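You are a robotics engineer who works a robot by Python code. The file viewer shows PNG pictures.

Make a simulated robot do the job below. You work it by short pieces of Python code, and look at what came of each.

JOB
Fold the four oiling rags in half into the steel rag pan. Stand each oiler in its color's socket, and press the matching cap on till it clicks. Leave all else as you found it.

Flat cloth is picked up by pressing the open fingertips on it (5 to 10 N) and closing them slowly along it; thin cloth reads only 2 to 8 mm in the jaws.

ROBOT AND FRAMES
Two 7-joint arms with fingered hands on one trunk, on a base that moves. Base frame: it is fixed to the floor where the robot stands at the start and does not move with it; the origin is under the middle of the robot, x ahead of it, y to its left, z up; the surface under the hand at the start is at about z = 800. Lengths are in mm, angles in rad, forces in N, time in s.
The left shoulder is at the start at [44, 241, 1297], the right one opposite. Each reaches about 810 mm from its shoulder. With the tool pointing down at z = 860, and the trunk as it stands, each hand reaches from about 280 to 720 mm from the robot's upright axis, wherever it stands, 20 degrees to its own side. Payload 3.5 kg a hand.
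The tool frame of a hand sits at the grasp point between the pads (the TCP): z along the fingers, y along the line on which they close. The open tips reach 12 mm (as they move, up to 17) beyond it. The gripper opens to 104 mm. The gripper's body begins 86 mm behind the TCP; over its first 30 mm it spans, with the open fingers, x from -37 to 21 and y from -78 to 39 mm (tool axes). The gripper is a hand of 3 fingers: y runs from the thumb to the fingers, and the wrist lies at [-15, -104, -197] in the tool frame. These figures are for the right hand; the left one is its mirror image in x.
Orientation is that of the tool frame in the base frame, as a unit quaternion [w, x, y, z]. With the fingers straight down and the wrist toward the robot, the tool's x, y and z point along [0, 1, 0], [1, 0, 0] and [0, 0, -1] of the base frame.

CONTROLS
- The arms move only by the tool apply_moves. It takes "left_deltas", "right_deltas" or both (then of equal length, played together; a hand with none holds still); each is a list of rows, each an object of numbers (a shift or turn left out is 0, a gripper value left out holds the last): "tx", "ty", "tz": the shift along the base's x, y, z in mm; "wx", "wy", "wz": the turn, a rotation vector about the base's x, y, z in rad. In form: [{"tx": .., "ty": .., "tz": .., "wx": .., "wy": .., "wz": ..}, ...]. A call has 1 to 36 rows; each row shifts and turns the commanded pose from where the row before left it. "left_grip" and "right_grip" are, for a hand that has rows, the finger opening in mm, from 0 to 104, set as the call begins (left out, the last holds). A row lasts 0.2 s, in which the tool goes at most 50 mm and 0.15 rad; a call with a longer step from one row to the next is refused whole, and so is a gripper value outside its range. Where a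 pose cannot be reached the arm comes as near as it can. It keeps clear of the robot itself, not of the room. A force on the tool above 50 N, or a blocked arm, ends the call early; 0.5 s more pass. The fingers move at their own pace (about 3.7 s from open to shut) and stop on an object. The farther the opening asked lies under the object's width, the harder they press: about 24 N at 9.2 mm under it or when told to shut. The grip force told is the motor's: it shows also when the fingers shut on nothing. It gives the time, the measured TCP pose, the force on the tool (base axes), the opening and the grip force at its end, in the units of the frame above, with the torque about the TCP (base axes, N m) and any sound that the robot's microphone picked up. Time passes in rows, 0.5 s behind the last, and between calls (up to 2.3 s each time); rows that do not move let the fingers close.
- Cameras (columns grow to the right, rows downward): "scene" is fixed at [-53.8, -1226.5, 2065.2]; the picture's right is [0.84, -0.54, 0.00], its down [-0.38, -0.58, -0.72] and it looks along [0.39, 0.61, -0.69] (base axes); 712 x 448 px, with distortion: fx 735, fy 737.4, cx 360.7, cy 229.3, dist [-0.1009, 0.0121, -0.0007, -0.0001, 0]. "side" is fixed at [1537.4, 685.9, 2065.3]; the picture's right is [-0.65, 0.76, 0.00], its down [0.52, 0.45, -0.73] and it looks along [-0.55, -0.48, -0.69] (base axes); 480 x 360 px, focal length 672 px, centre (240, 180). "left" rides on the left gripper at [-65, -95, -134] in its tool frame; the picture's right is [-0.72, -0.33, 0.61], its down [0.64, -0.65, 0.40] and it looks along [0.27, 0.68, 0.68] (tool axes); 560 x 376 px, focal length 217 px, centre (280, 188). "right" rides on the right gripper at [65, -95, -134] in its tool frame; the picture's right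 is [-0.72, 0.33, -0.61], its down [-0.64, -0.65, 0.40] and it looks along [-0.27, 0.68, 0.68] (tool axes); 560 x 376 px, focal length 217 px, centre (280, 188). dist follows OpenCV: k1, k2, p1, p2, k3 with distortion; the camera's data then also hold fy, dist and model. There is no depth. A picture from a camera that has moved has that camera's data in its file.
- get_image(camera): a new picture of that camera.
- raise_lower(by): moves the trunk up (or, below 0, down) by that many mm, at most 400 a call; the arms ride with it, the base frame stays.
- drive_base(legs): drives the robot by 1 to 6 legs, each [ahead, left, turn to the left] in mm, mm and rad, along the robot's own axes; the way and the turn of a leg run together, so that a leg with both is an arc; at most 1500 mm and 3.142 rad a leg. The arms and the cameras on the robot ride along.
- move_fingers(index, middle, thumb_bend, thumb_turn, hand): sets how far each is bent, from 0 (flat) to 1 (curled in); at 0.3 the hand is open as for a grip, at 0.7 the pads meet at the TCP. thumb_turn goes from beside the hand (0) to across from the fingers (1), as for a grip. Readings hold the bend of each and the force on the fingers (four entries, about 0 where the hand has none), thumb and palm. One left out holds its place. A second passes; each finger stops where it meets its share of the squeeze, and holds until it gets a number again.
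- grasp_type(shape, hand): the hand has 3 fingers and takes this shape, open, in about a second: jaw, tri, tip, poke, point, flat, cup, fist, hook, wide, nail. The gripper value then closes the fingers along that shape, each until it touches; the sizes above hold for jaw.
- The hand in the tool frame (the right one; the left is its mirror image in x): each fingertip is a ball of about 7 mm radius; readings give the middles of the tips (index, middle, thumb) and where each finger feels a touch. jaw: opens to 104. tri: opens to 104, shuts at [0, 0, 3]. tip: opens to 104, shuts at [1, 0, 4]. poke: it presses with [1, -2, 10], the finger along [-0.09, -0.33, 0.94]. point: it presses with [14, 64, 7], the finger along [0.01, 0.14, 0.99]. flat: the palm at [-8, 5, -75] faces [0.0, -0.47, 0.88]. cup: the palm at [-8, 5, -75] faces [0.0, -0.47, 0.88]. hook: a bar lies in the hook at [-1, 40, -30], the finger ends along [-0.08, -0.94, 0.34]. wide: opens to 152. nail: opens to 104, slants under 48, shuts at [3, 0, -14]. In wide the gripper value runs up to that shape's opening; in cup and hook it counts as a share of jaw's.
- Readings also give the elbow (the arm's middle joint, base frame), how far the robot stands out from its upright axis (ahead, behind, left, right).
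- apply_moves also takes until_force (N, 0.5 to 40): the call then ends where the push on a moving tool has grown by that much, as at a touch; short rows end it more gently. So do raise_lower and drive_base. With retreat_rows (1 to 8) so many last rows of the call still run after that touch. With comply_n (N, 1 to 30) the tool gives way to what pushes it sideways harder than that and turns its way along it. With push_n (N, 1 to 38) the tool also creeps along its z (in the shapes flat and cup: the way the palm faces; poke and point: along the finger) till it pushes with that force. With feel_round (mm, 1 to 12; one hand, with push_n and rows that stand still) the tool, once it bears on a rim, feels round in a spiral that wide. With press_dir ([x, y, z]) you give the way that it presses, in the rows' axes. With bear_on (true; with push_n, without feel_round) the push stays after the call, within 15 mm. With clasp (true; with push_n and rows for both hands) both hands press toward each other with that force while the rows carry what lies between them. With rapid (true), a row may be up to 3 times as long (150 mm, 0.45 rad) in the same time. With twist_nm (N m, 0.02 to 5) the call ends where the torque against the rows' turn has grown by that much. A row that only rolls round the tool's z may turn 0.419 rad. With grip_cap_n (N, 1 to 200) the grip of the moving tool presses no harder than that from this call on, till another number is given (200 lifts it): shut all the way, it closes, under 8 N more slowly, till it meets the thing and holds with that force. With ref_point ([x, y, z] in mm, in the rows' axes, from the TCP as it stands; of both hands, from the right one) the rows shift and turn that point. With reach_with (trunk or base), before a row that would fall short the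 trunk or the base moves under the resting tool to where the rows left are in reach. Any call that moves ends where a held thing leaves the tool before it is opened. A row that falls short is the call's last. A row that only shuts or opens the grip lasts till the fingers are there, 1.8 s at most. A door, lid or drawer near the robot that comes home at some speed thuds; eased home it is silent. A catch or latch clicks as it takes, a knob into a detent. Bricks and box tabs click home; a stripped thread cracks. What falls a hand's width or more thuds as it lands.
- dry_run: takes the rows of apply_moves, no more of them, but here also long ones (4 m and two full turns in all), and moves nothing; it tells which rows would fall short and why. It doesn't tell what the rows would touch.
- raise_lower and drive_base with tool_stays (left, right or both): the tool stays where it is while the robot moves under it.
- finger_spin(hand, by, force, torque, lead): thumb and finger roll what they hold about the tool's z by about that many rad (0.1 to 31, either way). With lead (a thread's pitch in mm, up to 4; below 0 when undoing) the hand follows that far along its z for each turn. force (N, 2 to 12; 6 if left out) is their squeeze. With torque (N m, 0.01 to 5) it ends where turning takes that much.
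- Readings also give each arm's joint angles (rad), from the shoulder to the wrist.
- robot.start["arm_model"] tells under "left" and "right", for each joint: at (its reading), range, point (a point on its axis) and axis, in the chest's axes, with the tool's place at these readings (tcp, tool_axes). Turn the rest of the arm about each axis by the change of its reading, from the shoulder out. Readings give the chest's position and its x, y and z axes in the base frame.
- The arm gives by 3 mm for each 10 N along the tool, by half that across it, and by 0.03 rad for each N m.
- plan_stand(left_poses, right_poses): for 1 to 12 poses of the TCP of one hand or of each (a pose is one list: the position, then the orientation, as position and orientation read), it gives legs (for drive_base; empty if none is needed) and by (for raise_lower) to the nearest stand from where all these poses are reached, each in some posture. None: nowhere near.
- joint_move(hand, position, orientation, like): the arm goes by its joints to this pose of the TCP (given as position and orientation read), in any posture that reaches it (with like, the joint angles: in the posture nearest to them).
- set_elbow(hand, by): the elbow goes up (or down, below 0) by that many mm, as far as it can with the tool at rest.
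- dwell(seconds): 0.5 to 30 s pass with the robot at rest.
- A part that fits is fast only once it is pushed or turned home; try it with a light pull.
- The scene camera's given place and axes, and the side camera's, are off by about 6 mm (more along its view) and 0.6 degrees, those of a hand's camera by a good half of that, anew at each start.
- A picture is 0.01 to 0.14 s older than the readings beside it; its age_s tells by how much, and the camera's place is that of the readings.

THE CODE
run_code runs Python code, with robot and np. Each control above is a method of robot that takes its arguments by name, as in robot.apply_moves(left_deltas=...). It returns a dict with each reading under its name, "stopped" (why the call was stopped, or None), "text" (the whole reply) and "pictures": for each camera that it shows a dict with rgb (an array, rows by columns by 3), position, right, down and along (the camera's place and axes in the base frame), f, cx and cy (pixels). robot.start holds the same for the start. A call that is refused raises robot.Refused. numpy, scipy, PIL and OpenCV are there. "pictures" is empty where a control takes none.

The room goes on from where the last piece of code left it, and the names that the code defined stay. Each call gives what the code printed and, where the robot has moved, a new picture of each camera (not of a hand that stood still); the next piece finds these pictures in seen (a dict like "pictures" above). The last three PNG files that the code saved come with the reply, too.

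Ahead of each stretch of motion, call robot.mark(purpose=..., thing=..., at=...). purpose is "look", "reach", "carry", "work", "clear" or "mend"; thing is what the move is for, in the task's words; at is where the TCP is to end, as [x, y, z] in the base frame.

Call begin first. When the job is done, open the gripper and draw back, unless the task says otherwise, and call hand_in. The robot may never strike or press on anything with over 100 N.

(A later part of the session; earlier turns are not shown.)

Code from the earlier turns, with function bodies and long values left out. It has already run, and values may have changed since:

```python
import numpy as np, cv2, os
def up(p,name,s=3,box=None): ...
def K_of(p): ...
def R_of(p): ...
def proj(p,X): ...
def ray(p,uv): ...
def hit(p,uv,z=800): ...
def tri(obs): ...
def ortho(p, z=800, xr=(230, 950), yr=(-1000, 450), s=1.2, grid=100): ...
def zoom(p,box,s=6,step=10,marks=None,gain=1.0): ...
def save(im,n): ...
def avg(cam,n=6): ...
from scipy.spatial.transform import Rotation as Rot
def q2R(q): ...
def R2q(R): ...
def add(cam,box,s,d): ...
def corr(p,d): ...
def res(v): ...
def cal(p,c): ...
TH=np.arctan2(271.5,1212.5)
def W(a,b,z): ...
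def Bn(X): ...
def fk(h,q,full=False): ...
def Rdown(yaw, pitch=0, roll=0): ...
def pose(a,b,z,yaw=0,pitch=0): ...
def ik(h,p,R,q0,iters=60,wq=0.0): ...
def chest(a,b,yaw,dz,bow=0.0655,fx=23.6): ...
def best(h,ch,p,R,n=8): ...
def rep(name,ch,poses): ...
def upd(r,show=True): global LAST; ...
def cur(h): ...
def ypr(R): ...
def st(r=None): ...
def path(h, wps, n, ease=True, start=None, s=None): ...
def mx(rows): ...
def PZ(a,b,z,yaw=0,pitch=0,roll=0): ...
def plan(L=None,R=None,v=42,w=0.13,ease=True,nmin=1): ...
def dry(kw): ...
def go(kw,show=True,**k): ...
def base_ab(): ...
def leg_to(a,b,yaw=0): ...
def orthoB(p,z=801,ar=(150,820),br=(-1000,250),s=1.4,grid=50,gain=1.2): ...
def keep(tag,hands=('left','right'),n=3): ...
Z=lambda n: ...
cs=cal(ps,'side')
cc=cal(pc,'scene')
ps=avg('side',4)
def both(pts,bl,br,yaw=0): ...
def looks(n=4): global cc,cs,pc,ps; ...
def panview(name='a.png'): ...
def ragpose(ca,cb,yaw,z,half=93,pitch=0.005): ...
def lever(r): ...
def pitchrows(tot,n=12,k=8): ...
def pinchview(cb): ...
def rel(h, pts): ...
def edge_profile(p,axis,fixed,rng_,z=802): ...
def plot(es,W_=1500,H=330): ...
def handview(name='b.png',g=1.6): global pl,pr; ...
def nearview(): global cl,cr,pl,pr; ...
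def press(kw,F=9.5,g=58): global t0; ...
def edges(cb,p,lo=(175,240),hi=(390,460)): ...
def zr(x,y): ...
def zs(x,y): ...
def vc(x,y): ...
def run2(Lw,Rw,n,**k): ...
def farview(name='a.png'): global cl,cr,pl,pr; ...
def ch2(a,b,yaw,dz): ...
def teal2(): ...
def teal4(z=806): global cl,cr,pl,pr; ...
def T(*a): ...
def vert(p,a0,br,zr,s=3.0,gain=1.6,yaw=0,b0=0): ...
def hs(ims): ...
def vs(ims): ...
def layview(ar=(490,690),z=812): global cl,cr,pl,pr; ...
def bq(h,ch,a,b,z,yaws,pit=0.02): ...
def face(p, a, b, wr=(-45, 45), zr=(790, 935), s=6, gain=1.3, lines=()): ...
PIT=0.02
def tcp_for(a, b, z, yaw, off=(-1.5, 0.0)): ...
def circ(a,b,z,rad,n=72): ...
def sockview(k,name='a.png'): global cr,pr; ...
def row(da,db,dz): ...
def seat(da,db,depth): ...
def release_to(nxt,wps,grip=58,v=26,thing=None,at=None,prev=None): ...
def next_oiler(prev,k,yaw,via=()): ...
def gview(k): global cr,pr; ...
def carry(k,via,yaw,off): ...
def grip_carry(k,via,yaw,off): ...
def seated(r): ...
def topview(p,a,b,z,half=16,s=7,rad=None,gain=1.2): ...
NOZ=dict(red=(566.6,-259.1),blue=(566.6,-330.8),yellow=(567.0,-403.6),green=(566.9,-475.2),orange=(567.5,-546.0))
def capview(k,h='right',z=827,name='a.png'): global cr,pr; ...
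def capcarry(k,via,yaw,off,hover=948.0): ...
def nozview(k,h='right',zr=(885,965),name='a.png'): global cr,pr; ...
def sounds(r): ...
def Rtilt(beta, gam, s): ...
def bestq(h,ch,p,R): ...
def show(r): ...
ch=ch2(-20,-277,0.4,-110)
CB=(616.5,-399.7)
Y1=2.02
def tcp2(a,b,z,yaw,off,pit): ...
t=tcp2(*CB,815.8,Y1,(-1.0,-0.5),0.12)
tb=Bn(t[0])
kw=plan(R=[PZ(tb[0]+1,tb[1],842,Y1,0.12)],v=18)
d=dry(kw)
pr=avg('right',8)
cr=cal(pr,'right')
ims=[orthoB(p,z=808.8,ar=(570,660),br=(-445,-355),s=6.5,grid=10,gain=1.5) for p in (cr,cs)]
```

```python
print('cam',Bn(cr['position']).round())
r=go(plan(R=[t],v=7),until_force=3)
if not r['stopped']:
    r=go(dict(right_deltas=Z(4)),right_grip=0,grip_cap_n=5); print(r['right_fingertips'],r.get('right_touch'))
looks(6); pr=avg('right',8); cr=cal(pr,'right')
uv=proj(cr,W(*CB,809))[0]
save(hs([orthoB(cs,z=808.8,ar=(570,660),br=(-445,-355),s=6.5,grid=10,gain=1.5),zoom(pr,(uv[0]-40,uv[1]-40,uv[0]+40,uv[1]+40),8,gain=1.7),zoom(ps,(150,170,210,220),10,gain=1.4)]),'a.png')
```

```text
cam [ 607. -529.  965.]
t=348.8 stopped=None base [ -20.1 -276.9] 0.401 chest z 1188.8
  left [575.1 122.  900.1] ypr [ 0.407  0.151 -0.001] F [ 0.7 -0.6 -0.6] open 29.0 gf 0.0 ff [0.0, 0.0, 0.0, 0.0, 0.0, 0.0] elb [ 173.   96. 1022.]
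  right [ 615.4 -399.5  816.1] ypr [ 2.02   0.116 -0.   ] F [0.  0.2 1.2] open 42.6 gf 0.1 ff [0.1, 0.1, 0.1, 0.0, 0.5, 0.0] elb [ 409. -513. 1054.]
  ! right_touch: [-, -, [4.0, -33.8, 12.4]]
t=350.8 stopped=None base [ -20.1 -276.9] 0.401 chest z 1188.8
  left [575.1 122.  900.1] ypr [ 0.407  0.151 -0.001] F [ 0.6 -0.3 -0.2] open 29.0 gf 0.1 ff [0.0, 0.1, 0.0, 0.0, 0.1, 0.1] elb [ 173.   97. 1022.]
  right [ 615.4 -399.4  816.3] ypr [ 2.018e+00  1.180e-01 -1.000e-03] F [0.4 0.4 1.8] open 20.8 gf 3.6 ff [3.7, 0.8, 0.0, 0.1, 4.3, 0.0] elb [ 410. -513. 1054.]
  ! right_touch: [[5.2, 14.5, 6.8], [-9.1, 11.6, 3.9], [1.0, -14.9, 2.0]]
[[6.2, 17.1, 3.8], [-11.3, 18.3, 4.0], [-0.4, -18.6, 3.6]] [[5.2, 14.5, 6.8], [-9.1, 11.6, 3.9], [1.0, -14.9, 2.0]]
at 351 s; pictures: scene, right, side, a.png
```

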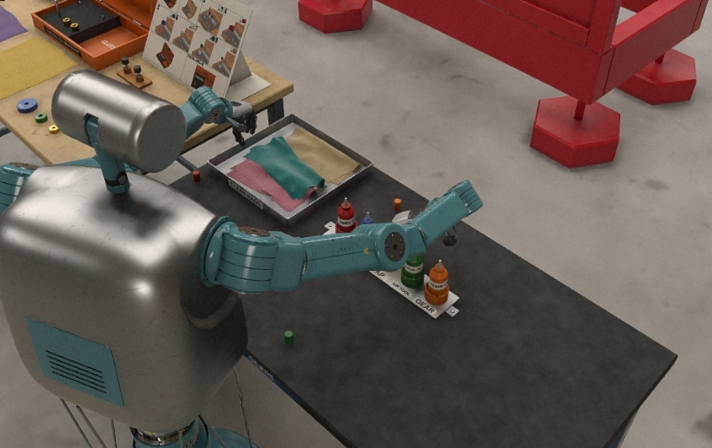

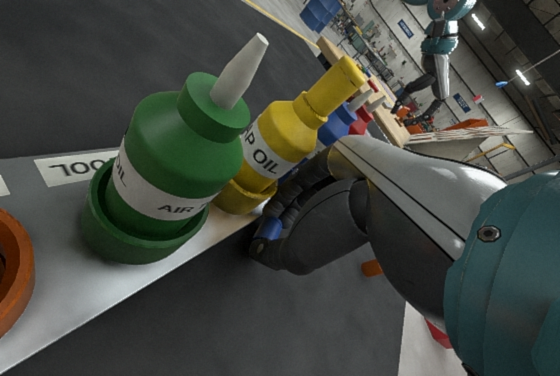

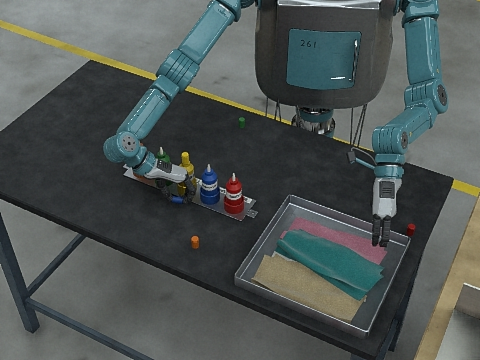

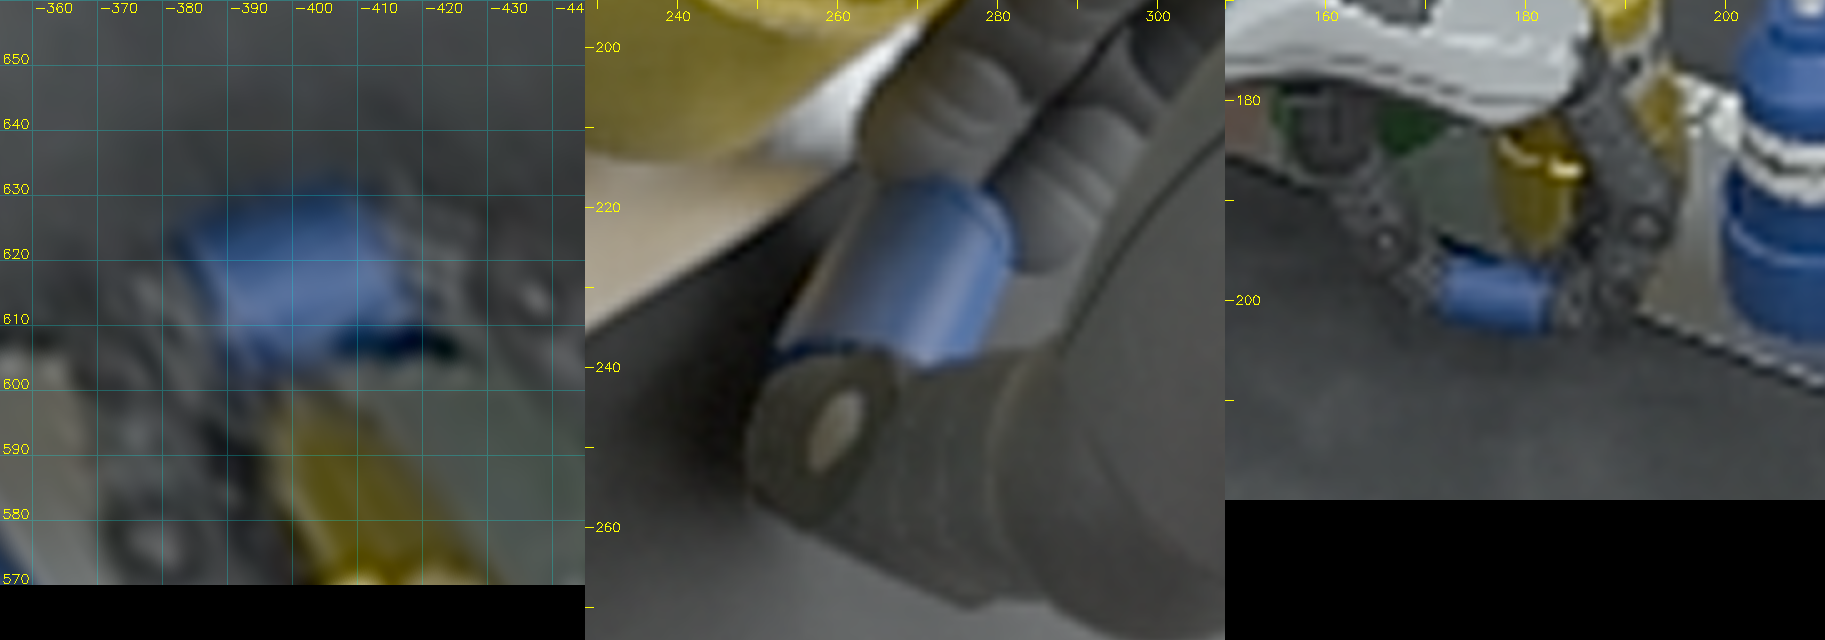

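```python
ch=ch2(-20,-277,0.4,-110)
for y in (1.0,1.15,1.3): print(y,show(bestq('right',ch,W(695,-415,813),Rdown(TH+y,0.02))))
ts=PZ(695,-415,816.8,-0.25,0.118)
robot.mark(purpose='mend',thing='blue cap (lay it in the open for a new grip)',at=list(ts[0]))
kw=plan(R=[PZ(621,-400,831,2.02,0.118),PZ(660,-405,852,1.6,0.118),PZ(690,-412,853,0.6,0.118),PZ(695,-415,836,-0.25,0.118),PZ(695,-415,824,-0.25,0.118)],v=25,w=0.12); d=dry(kw)
if 'every row' in d['text']:
    r=go(kw); print(r['right_fingertips'])
    looks(6); pr=avg('right',8); cr=cal(pr,'right')
    uv=proj(cr,W(695,-415,816))[0]
    save(hs([orthoB(cs,z=816,ar=(650,740),br=(-460,-370),s=6.5,grid=10,gain=1.5),orthoB(cc,z=816,ar=(650,740),br=(-460,-370),s=6.5,grid=10,gain=1.5),zoom(pr,(uv[0]-40,uv[1]-40,uv[0]+40,uv[1]+40),7,gain=1.7)]),'a.png')
```

```text
1.0 0.91 q=[ 0.9  0.7 -0.5  0.9  1.3 -1.1 -0.8] el=[ 376. -574. 1029.]
1.15 0.76 q=[ 1.   0.7 -0.5  0.8  1.4 -1.2 -1.1] el=[ 389. -559. 1040.]
1.3 0.54 q=[ 1.1  0.6 -0.4  0.6  1.4 -1.3 -1.3] el=[ 405. -534. 1056.]
DRY n=22: every row is in reach
right fingertips at the last pose, as now bent (base frame): [[786.0, -247.0, 822.0], [787.0, -264.0, 822.0], [750.0, -252.0, 818.0]]
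t=355.7 stopped=None base [ -20.1 -276.9] 0.401 chest z 1188.8
  left [575.2 122.1 900. ] ypr [ 0.407  0.151 -0.001] F [ 0.8 -0.3 -0.5] open 29.0 gf 0.1 ff [0.0, 0.1, 0.0, 0.0, 0.0, 0.1] elb [ 173.   96. 1022.]
  right [ 694.8 -414.6  823.1] ypr [-0.253  0.122 -0.004] F [ 0.2 -0.1  1.1] open 19.9 gf 3.7 ff [2.9, 0.9, 0.1, 0.0, 4.5, 0.1] elb [ 315. -497.  940.]
  ! right_touch: [[3.4, 12.6, 5.1], [-8.6, 11.0, 4.3], [0.0, -15.2, 2.2]]
[[6.1, 16.9, 5.2], [-11.3, 18.3, 4.0], [-0.4, -18.6, 3.6]]
at 356 s; pictures: scene, right, side, a.png
```

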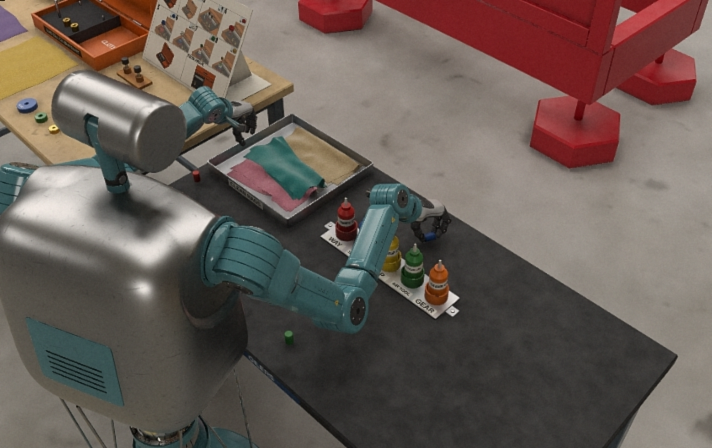

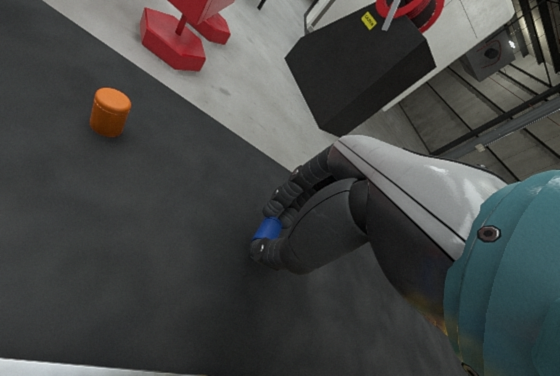

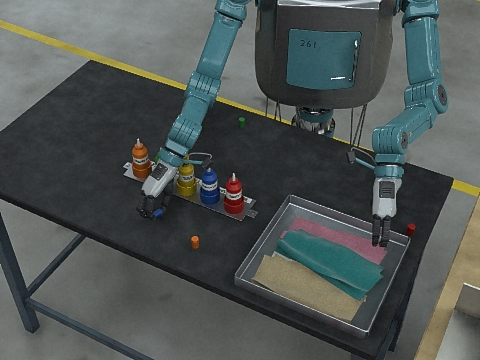

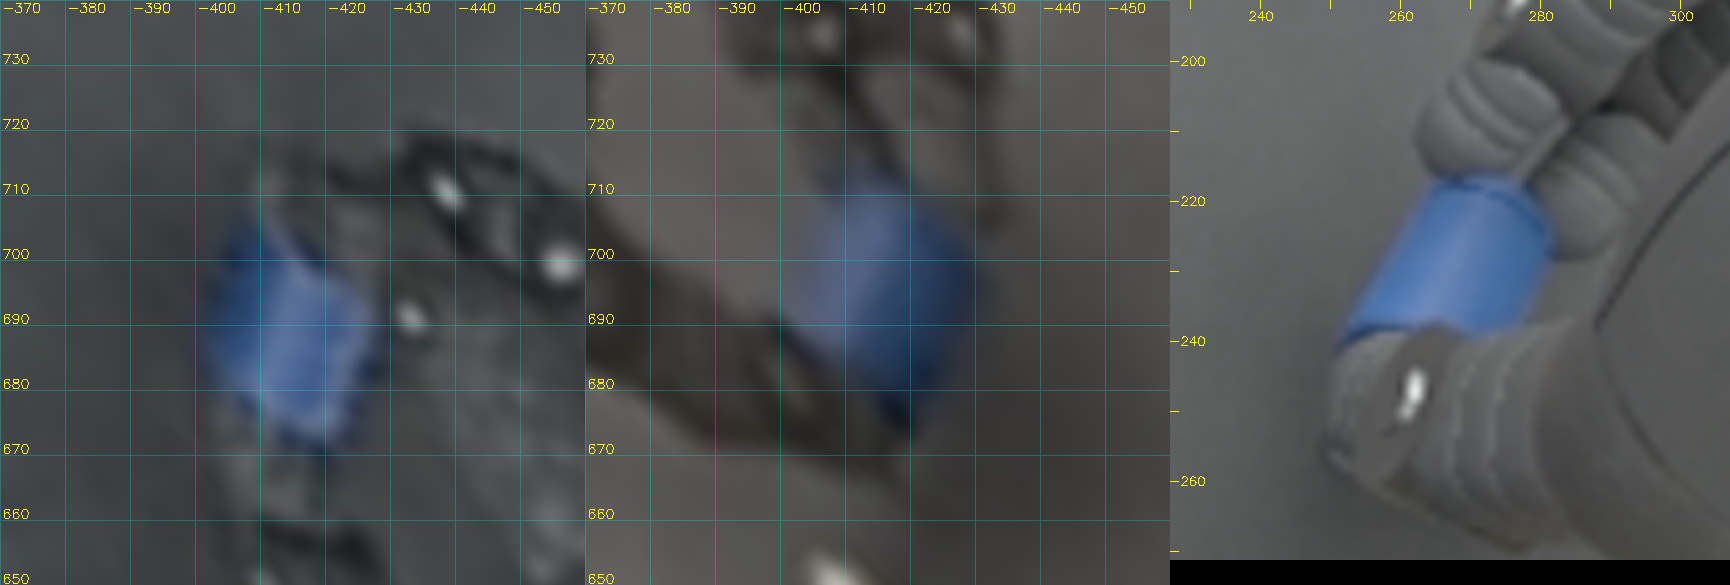

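```python
r=go(plan(R=[PZ(695,-415,812.8,-0.25,0.03)],v=4,nmin=4),until_force=3)
r=go(dict(right_deltas=Z(1)+[row(0,0,1.0),row(0,0,1.0)]),right_grip=38); print(r['right_fingertips'])
looks(6); pr=avg('right',8); cr=cal(pr,'right')
save(hs([orthoB(p,z=808.8,ar=(650,740),br=(-460,-370),s=6.5,grid=10,gain=1.5) for p in (cr,cs,cc)]),'a.png')
```

```text
t=357.2 stopped=stopped in row 4 (right hand): the force on the tool changed by as much as was asked; the commanded pose now lies on the row's line, as far along as the tool got base [ -20.1 -276.9] 0.401 chest z 1188.8
  left [575.  122.  900.1] ypr [ 0.407  0.151 -0.001] F [ 0.7 -0.4 -0.5] open 29.0 gf 0.1 ff [0.1, 0.0, 0.0, 0.1, 0.1, 0.1] elb [ 173.   96. 1022.]
  right [ 695.8 -414.9  816.1] ypr [-0.243  0.047 -0.001] F [-0.2  1.2  1.3] open 20.8 gf 4.5 ff [3.5, 1.0, 0.0, 0.1, 5.8, 0.0] elb [ 325. -494.  947.]
  ! right_touch: [[3.6, 13.3, 5.3], [-9.1, 11.1, 2.8], [1.4, -15.4, 3.2]]
t=359.1 stopped=None base [ -20.1 -276.9] 0.401 chest z 1188.8
  left [575.2 122.  900.1] ypr [ 0.407  0.151 -0.001] F [ 0.8 -0.7 -0.3] open 29.0 gf 0.0 ff [0.0, 0.0, 0.0, 0.0, 0.0, 0.0] elb [ 173.   97. 1022.]
  right [ 695.4 -415.4  817.3] ypr [-0.243  0.047 -0.001] F [-0.   0.7  0.4] open 38.2 gf 0.0 ff [0.1, 0.0, 0.1, 0.0, 0.0, 0.1] elb [ 325. -494.  947.]
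[[4.9, 26.5, 3.8], [-10.1, 25.5, 3.6], [0.0, -26.8, 3.4]]
at 359 s; pictures: scene, right, side, a.png
```

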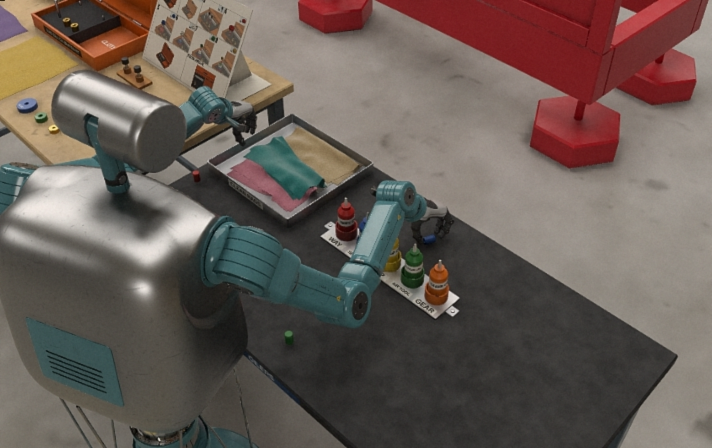

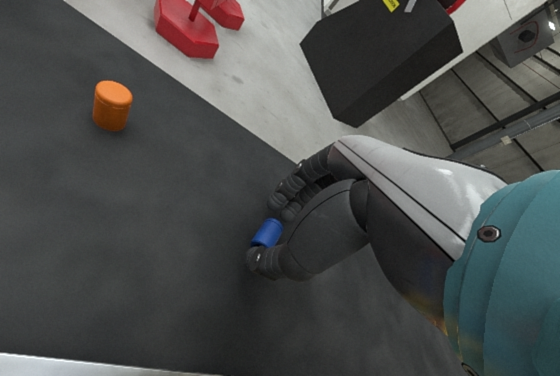

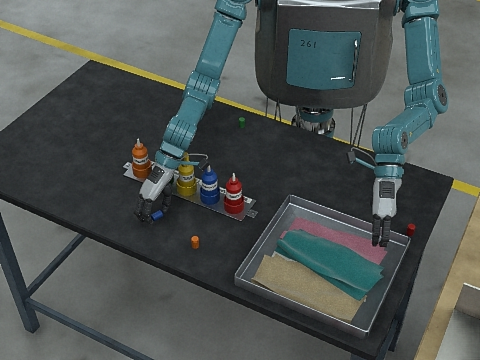

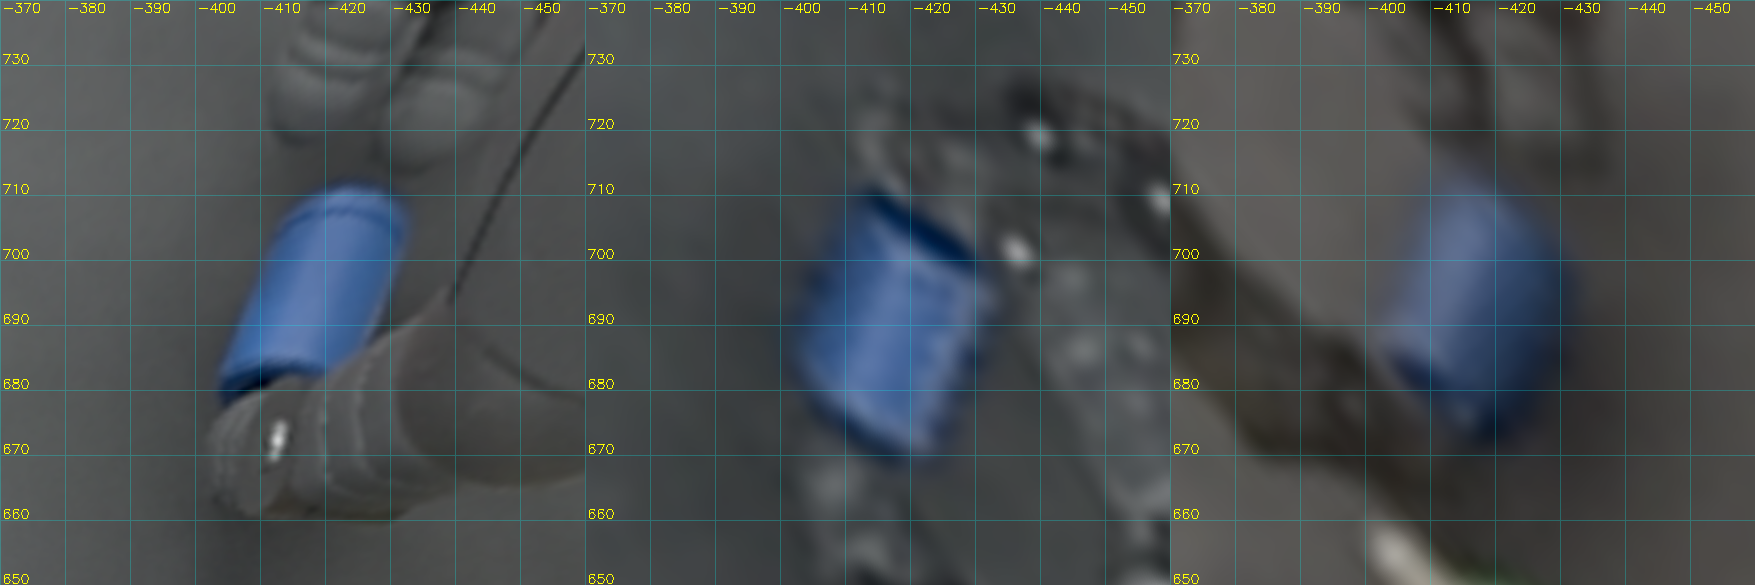

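```python
CB2=(692.3,-417.6); Y2=1.19
t=tcp2(*CB2,813.6,Y2,(-1.0,-0.3),0.0); tb=Bn(t[0]); print(tb)
robot.mark(purpose='mend',thing='blue cap (new grip across it)',at=list(t[0]))
kw=plan(R=[PZ(695,-415.5,838,-0.22,0.04),PZ(694,-416,846,0.5,0.02),PZ(tb[0],tb[1],838,Y2,0.0),PZ(tb[0],tb[1],828,Y2,0.0)],v=20,w=0.13); d=dry(kw)
if 'every row' in d['text']:
    r=go(kw); print(r['right_fingertips'])
    looks(6); pr=avg('right',8); cr=cal(pr,'right')
    save(hs([orthoB(p,z=808.8,ar=(650,740),br=(-460,-370),s=6.5,grid=10,gain=1.5) for p in (cr,cs,cc)]),'a.png')
```

```text
[ 691.48312899 -416.94982944  813.6       ]
DRY n=14: every row is in reach
right fingertips at the last pose, as now bent (base frame): [[764.0, -229.0, 824.0], [781.0, -231.0, 824.0], [761.0, -282.0, 825.0]]
t=362.4 stopped=None base [ -20.1 -276.9] 0.401 chest z 1188.8
  left [575.1 121.9 900.1] ypr [ 0.407  0.151 -0.001] F [ 0.7 -0.3 -0.5] open 29.0 gf 0.0 ff [0.0, 0.0, 0.0, 0.0, 0.0, 0.1] elb [ 173.   96. 1022.]
  right [ 691.  -416.6  828. ] ypr [1.182 0.002 0.004] F [0.2 0.7 1. ] open 38.2 gf 0.1 ff [0.1, 0.0, 0.1, 0.0, 0.0, 0.0] elb [ 387. -538. 1024.]
[[4.9, 26.5, 3.8], [-10.1, 25.5, 3.6], [0.0, -26.8, 3.4]]
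at 362 s; pictures: scene, right, side, a.png
```

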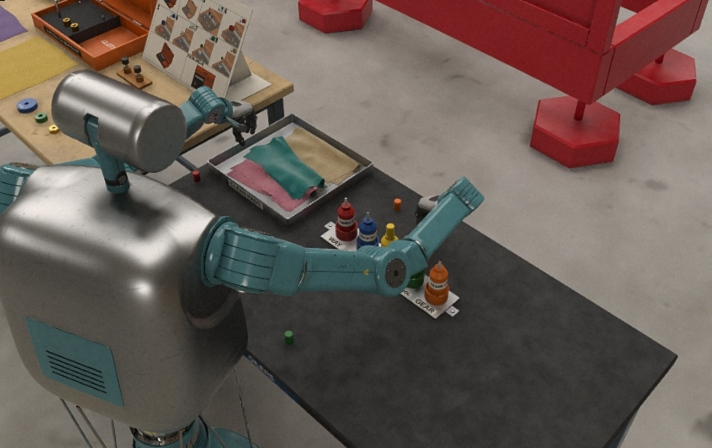

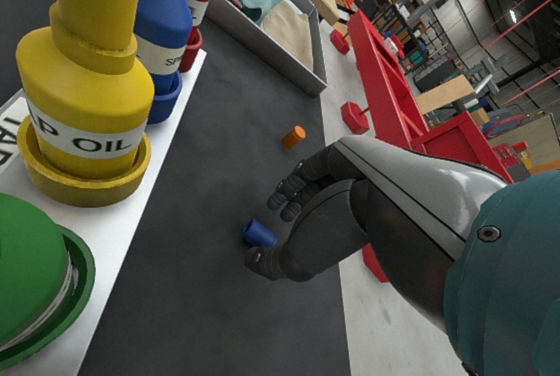

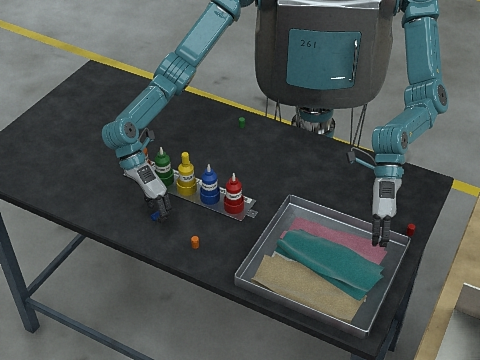

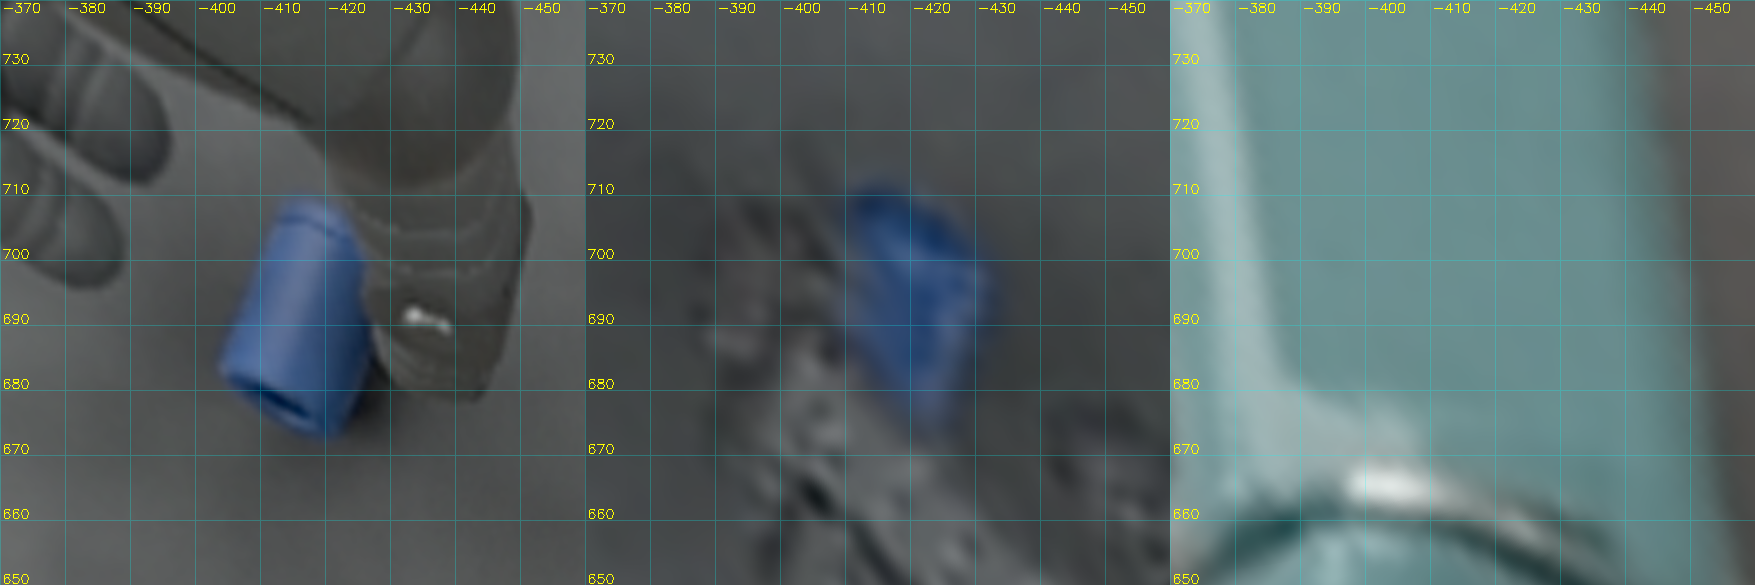

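```python
print('cam',Bn(cr['position']).round())
CB2=(690.8,-417.3)
t=tcp2(*CB2,813.4,1.2,(-1.2,-0.3),0.0)
r=go(plan(R=[t],v=5),until_force=3)
r=go(dict(right_deltas=Z(4)),right_grip=0,grip_cap_n=6); print(r['right_fingertips'],r.get('right_touch'))
looks(6); pr=avg('right',8); cr=cal(pr,'right')
uv=proj(cr,W(*CB2,809))[0]
save(hs([orthoB(p,z=808.8,ar=(650,740),br=(-460,-370),s=6.5,grid=10,gain=1.5) for p in (cr,cs)]+[zoom(pr,(uv[0]-40,uv[1]-40,uv[0]+40,uv[1]+40),7,gain=1.7)]),'a.png')
```

```text
cam [ 595. -482.  964.]
t=363.6 stopped=None base [ -20.1 -276.9] 0.401 chest z 1188.8
  left [575.2 122.  900.1] ypr [ 0.407  0.151 -0.001] F [ 0.6 -0.8  0. ] open 29.0 gf 0.1 ff [0.1, 0.0, 0.0, 0.0, 0.0, 0.0] elb [ 173.   97. 1022.]
  right [ 689.8 -417.   813.2] ypr [ 1.202 -0.002 -0.004] F [-0.   0.7  1.2] open 38.2 gf 0.0 ff [0.0, 0.1, 0.1, 0.0, 0.0, 0.0] elb [ 387. -534. 1023.]
t=365.8 stopped=None base [ -20.1 -276.9] 0.401 chest z 1188.8
  left [575.1 122.  900.1] ypr [ 0.407  0.151 -0.001] F [ 0.8 -0.3 -0.3] open 29.0 gf 0.1 ff [0.1, 0.1, 0.1, 0.0, 0.0, 0.0] elb [ 173.   97. 1022.]
  right [ 689.8 -416.8  813.4] ypr [ 1.202 -0.002 -0.004] F [0.2 0.3 1.3] open 12.1 gf 6.0 ff [3.2, 2.5, 0.0, 0.1, 5.6, 0.0] elb [ 387. -534. 1023.]
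  ! right_touch: [[7.1, 8.4, 4.1], [-11.2, 6.6, 3.9], [-0.1, -8.8, 3.9]]
[[5.5, 14.2, 3.4], [-10.9, 13.1, 3.7], [-0.1, -15.4, 2.2]] [[7.1, 8.4, 4.1], [-11.2, 6.6, 3.9], [-0.1, -8.8, 3.9]]
at 366 s; pictures: scene, right, side, a.png
```

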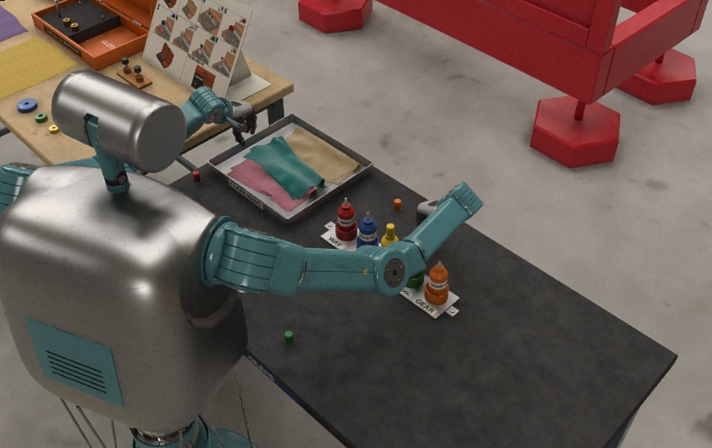

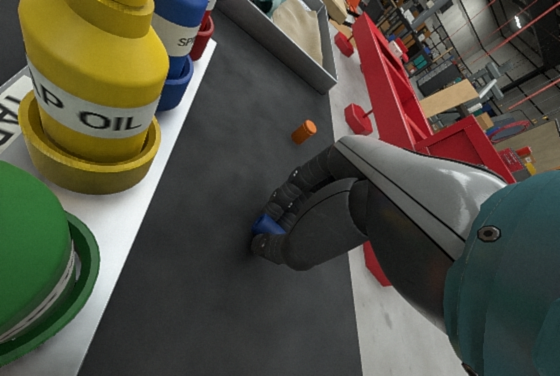

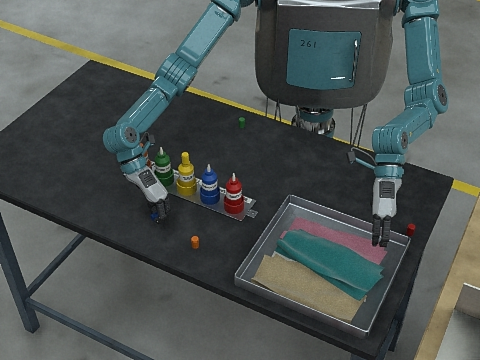

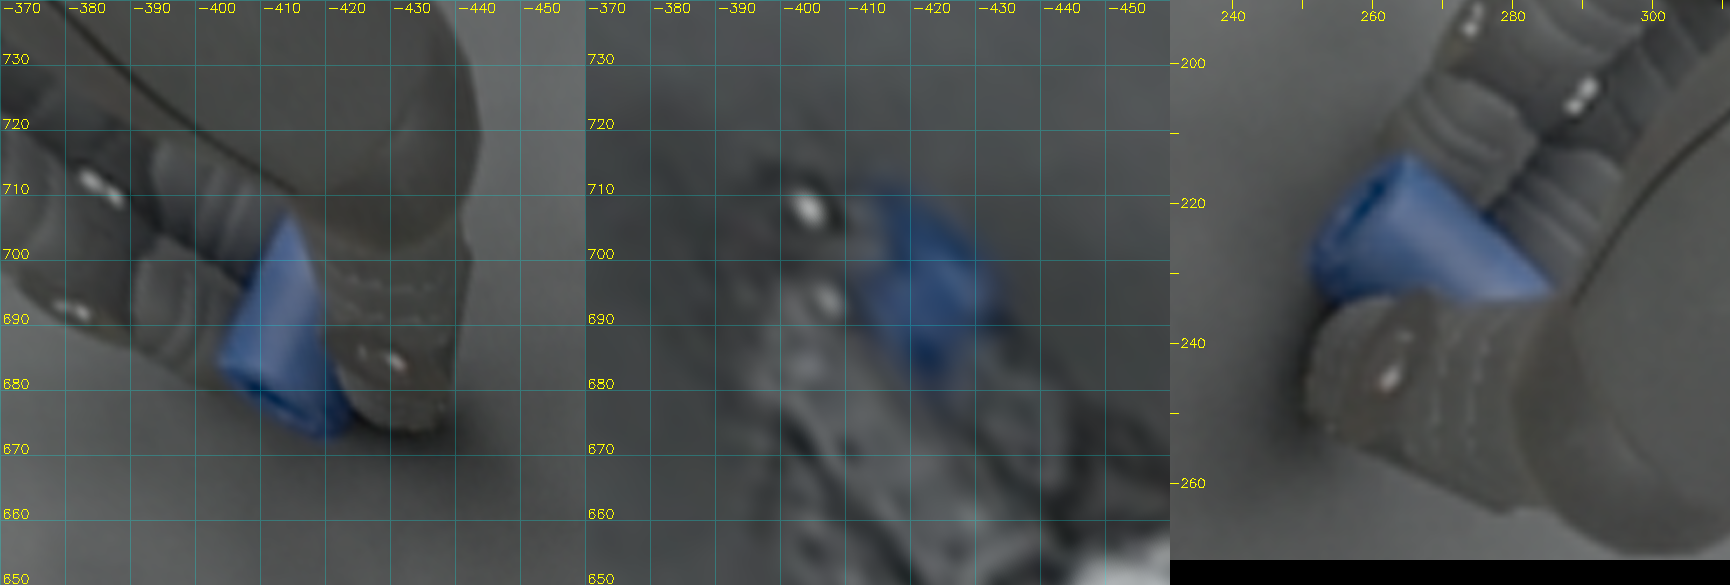

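```python
E=np.array([12.4,-0.7,4.6])  # open end of the cap in the tool frame
Rf=Rtilt(0.15,0,-1)@Rot.from_euler('z',-0.04).as_matrix()
print('axis',Rf@np.array([1,0.04,0]))
def capside(z,E=E,R=None):
    R=Rf if R is None else R
    return (W(*NOZ['blue'],z)-R@E,R)
hv=capside(930)
robot.mark(purpose='carry',thing='blue cap',at=list(capside(905)[0]))
wp=[(W(690,-417,850),Rtilt(-0.369,np.pi/2,-1)),(W(680,-412,955),Rtilt(-0.3,1.3,-1)),(W(610,-362,982),Rtilt(0.0,0.5,-1)),(hv[0]+W(3,-2,18),Rtilt(0.14,0.05,-1)),hv]
kw=plan(R=wp,v=26,w=0.11); d=dry(kw)
if 'every row' in d['text']:
    r=go(kw); print(r['right_fingertips'],r['right_joint angles'])
    nozview('blue')
```

```text
axis [ 7.71887355e-06 -1.98842774e-05 -1.00079968e+00]
DRY n=31: every row is in reach
right fingertips at the last pose, as now bent (base frame): [[619.0, -185.0, 936.0], [620.0, -185.0, 953.0], [629.0, -212.0, 943.0]]
t=372.9 stopped=None base [ -20.1 -276.9] 0.401 chest z 1188.5
  left [575.2 122.  900.1] ypr [ 0.407  0.151 -0.001] F [ 0.2 -0.4 -0.3] open 29.0 gf 0.0 ff [0.0, 0.1, 0.0, 0.1, 0.0, 0.1] elb [ 173.   97. 1022.]
  right [ 562.8 -329.9  943.4] ypr [ 1.722 -0.041 -1.569] F [1.5 1.1 2.4] open 13.4 gf 6.0 ff [3.2, 2.6, 0.0, 0.0, 5.8, 0.1] elb [ 179. -652.  948.]
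  ! right_touch: [[5.0, 8.0, 2.9], [-10.9, 6.6, 3.8], [0.0, -9.7, 2.7]]
[[6.3, 12.6, 4.0], [-10.1, 12.2, 3.7], [-0.2, -16.6, 3.2]] [-0.133, 0.665, -0.082, 2.14, 0.552, -0.166, -1.543]
at 373 s; pictures: scene, right, side, a.png
```

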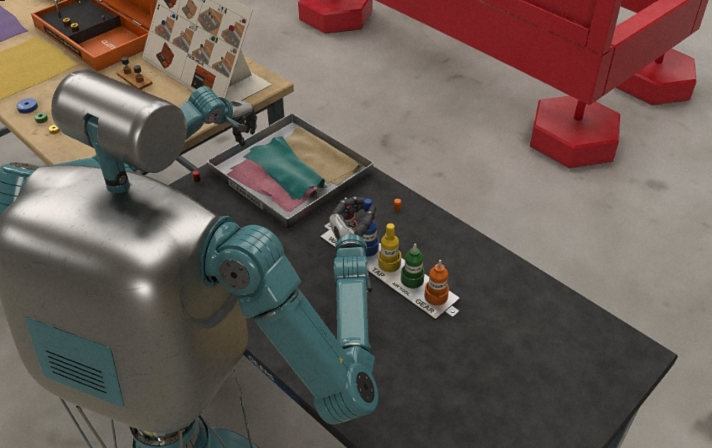

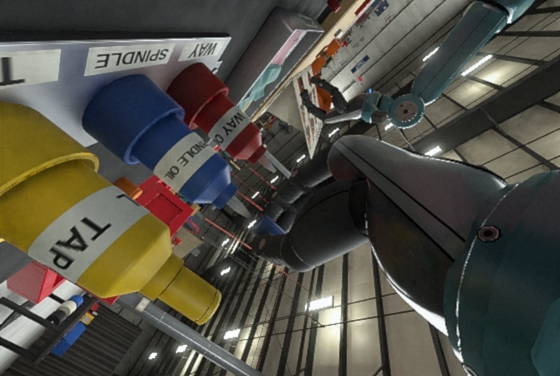

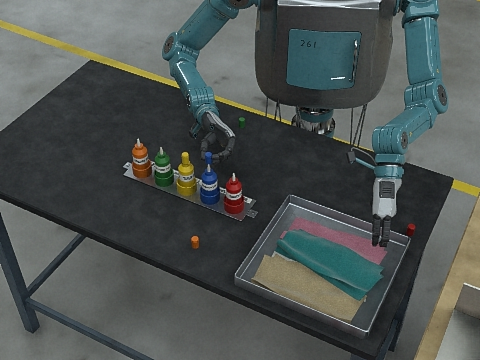

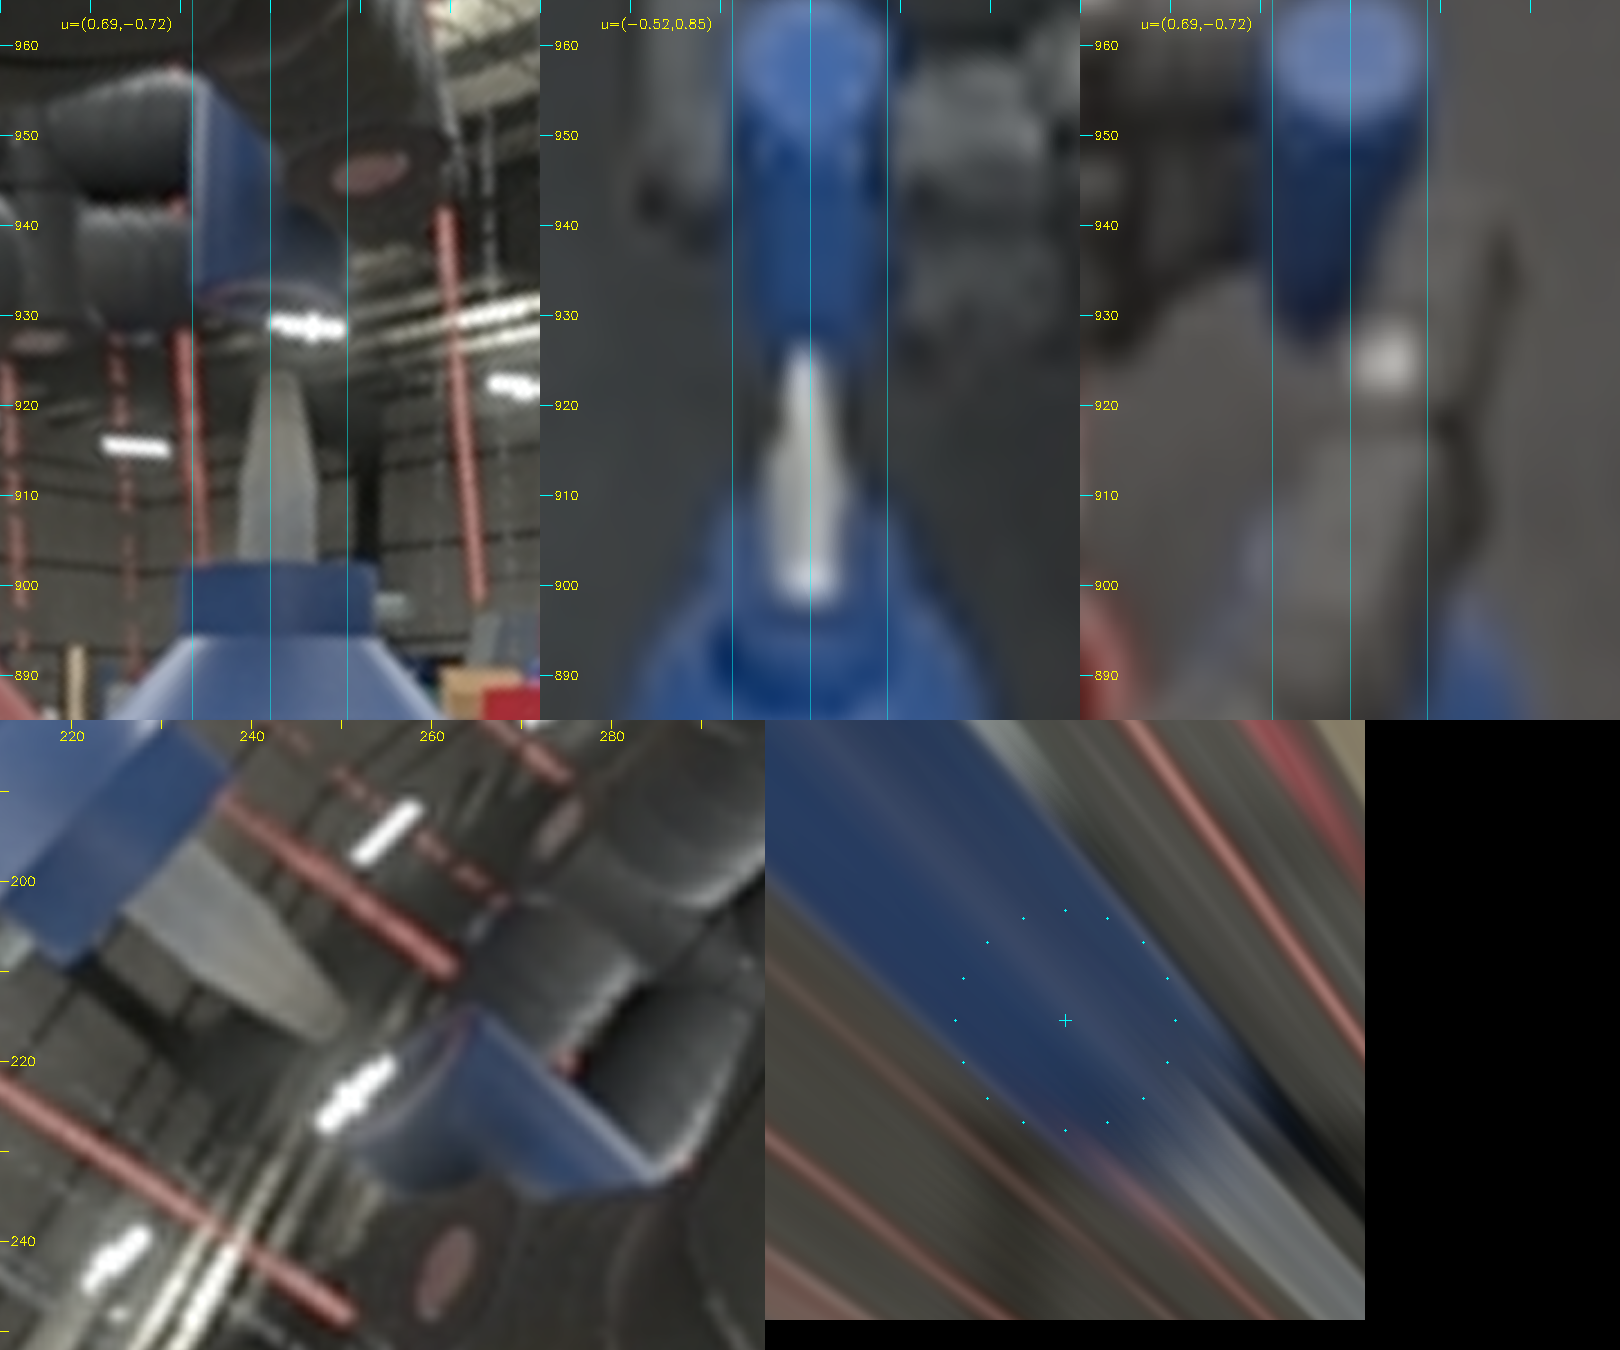

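```python
rows=[row(0.5,-0.7,-3)]+[row(0,0,-5)]*3+[row(0,0,-4),row(0,0,-3),row(0,0,-2)]
r=go(dict(right_deltas=rows),until_force=3); print(r['right_fingertips'])
nozview('blue',zr=(875,955))
```

```text
t=374.6 stopped=None base [ -20.1 -276.9] 0.401 chest z 1188.5
  left [575.2 122.  900.1] ypr [ 0.407  0.151 -0.001] F [ 0.4 -0.4 -0.4] open 29.0 gf 0.1 ff [0.0, 0.0, 0.0, 0.1, 0.0, 0.0] elb [ 173.   97. 1022.]
  right [ 563.4 -330.6  916.3] ypr [ 1.722 -0.041 -1.569] F [1.3 1.1 2.7] open 13.4 gf 6.3 ff [3.2, 2.5, 0.1, 0.0, 5.7, 0.0] elb [ 178. -652.  948.]
  ! right_touch: [[6.0, 7.8, 3.4], [-10.2, 7.6, 3.6], [-0.1, -9.4, 2.9]]
[[6.3, 12.6, 4.0], [-10.1, 12.2, 3.7], [-0.2, -16.6, 3.2]]
at 375 s; pictures: scene, right, side, a.png
```

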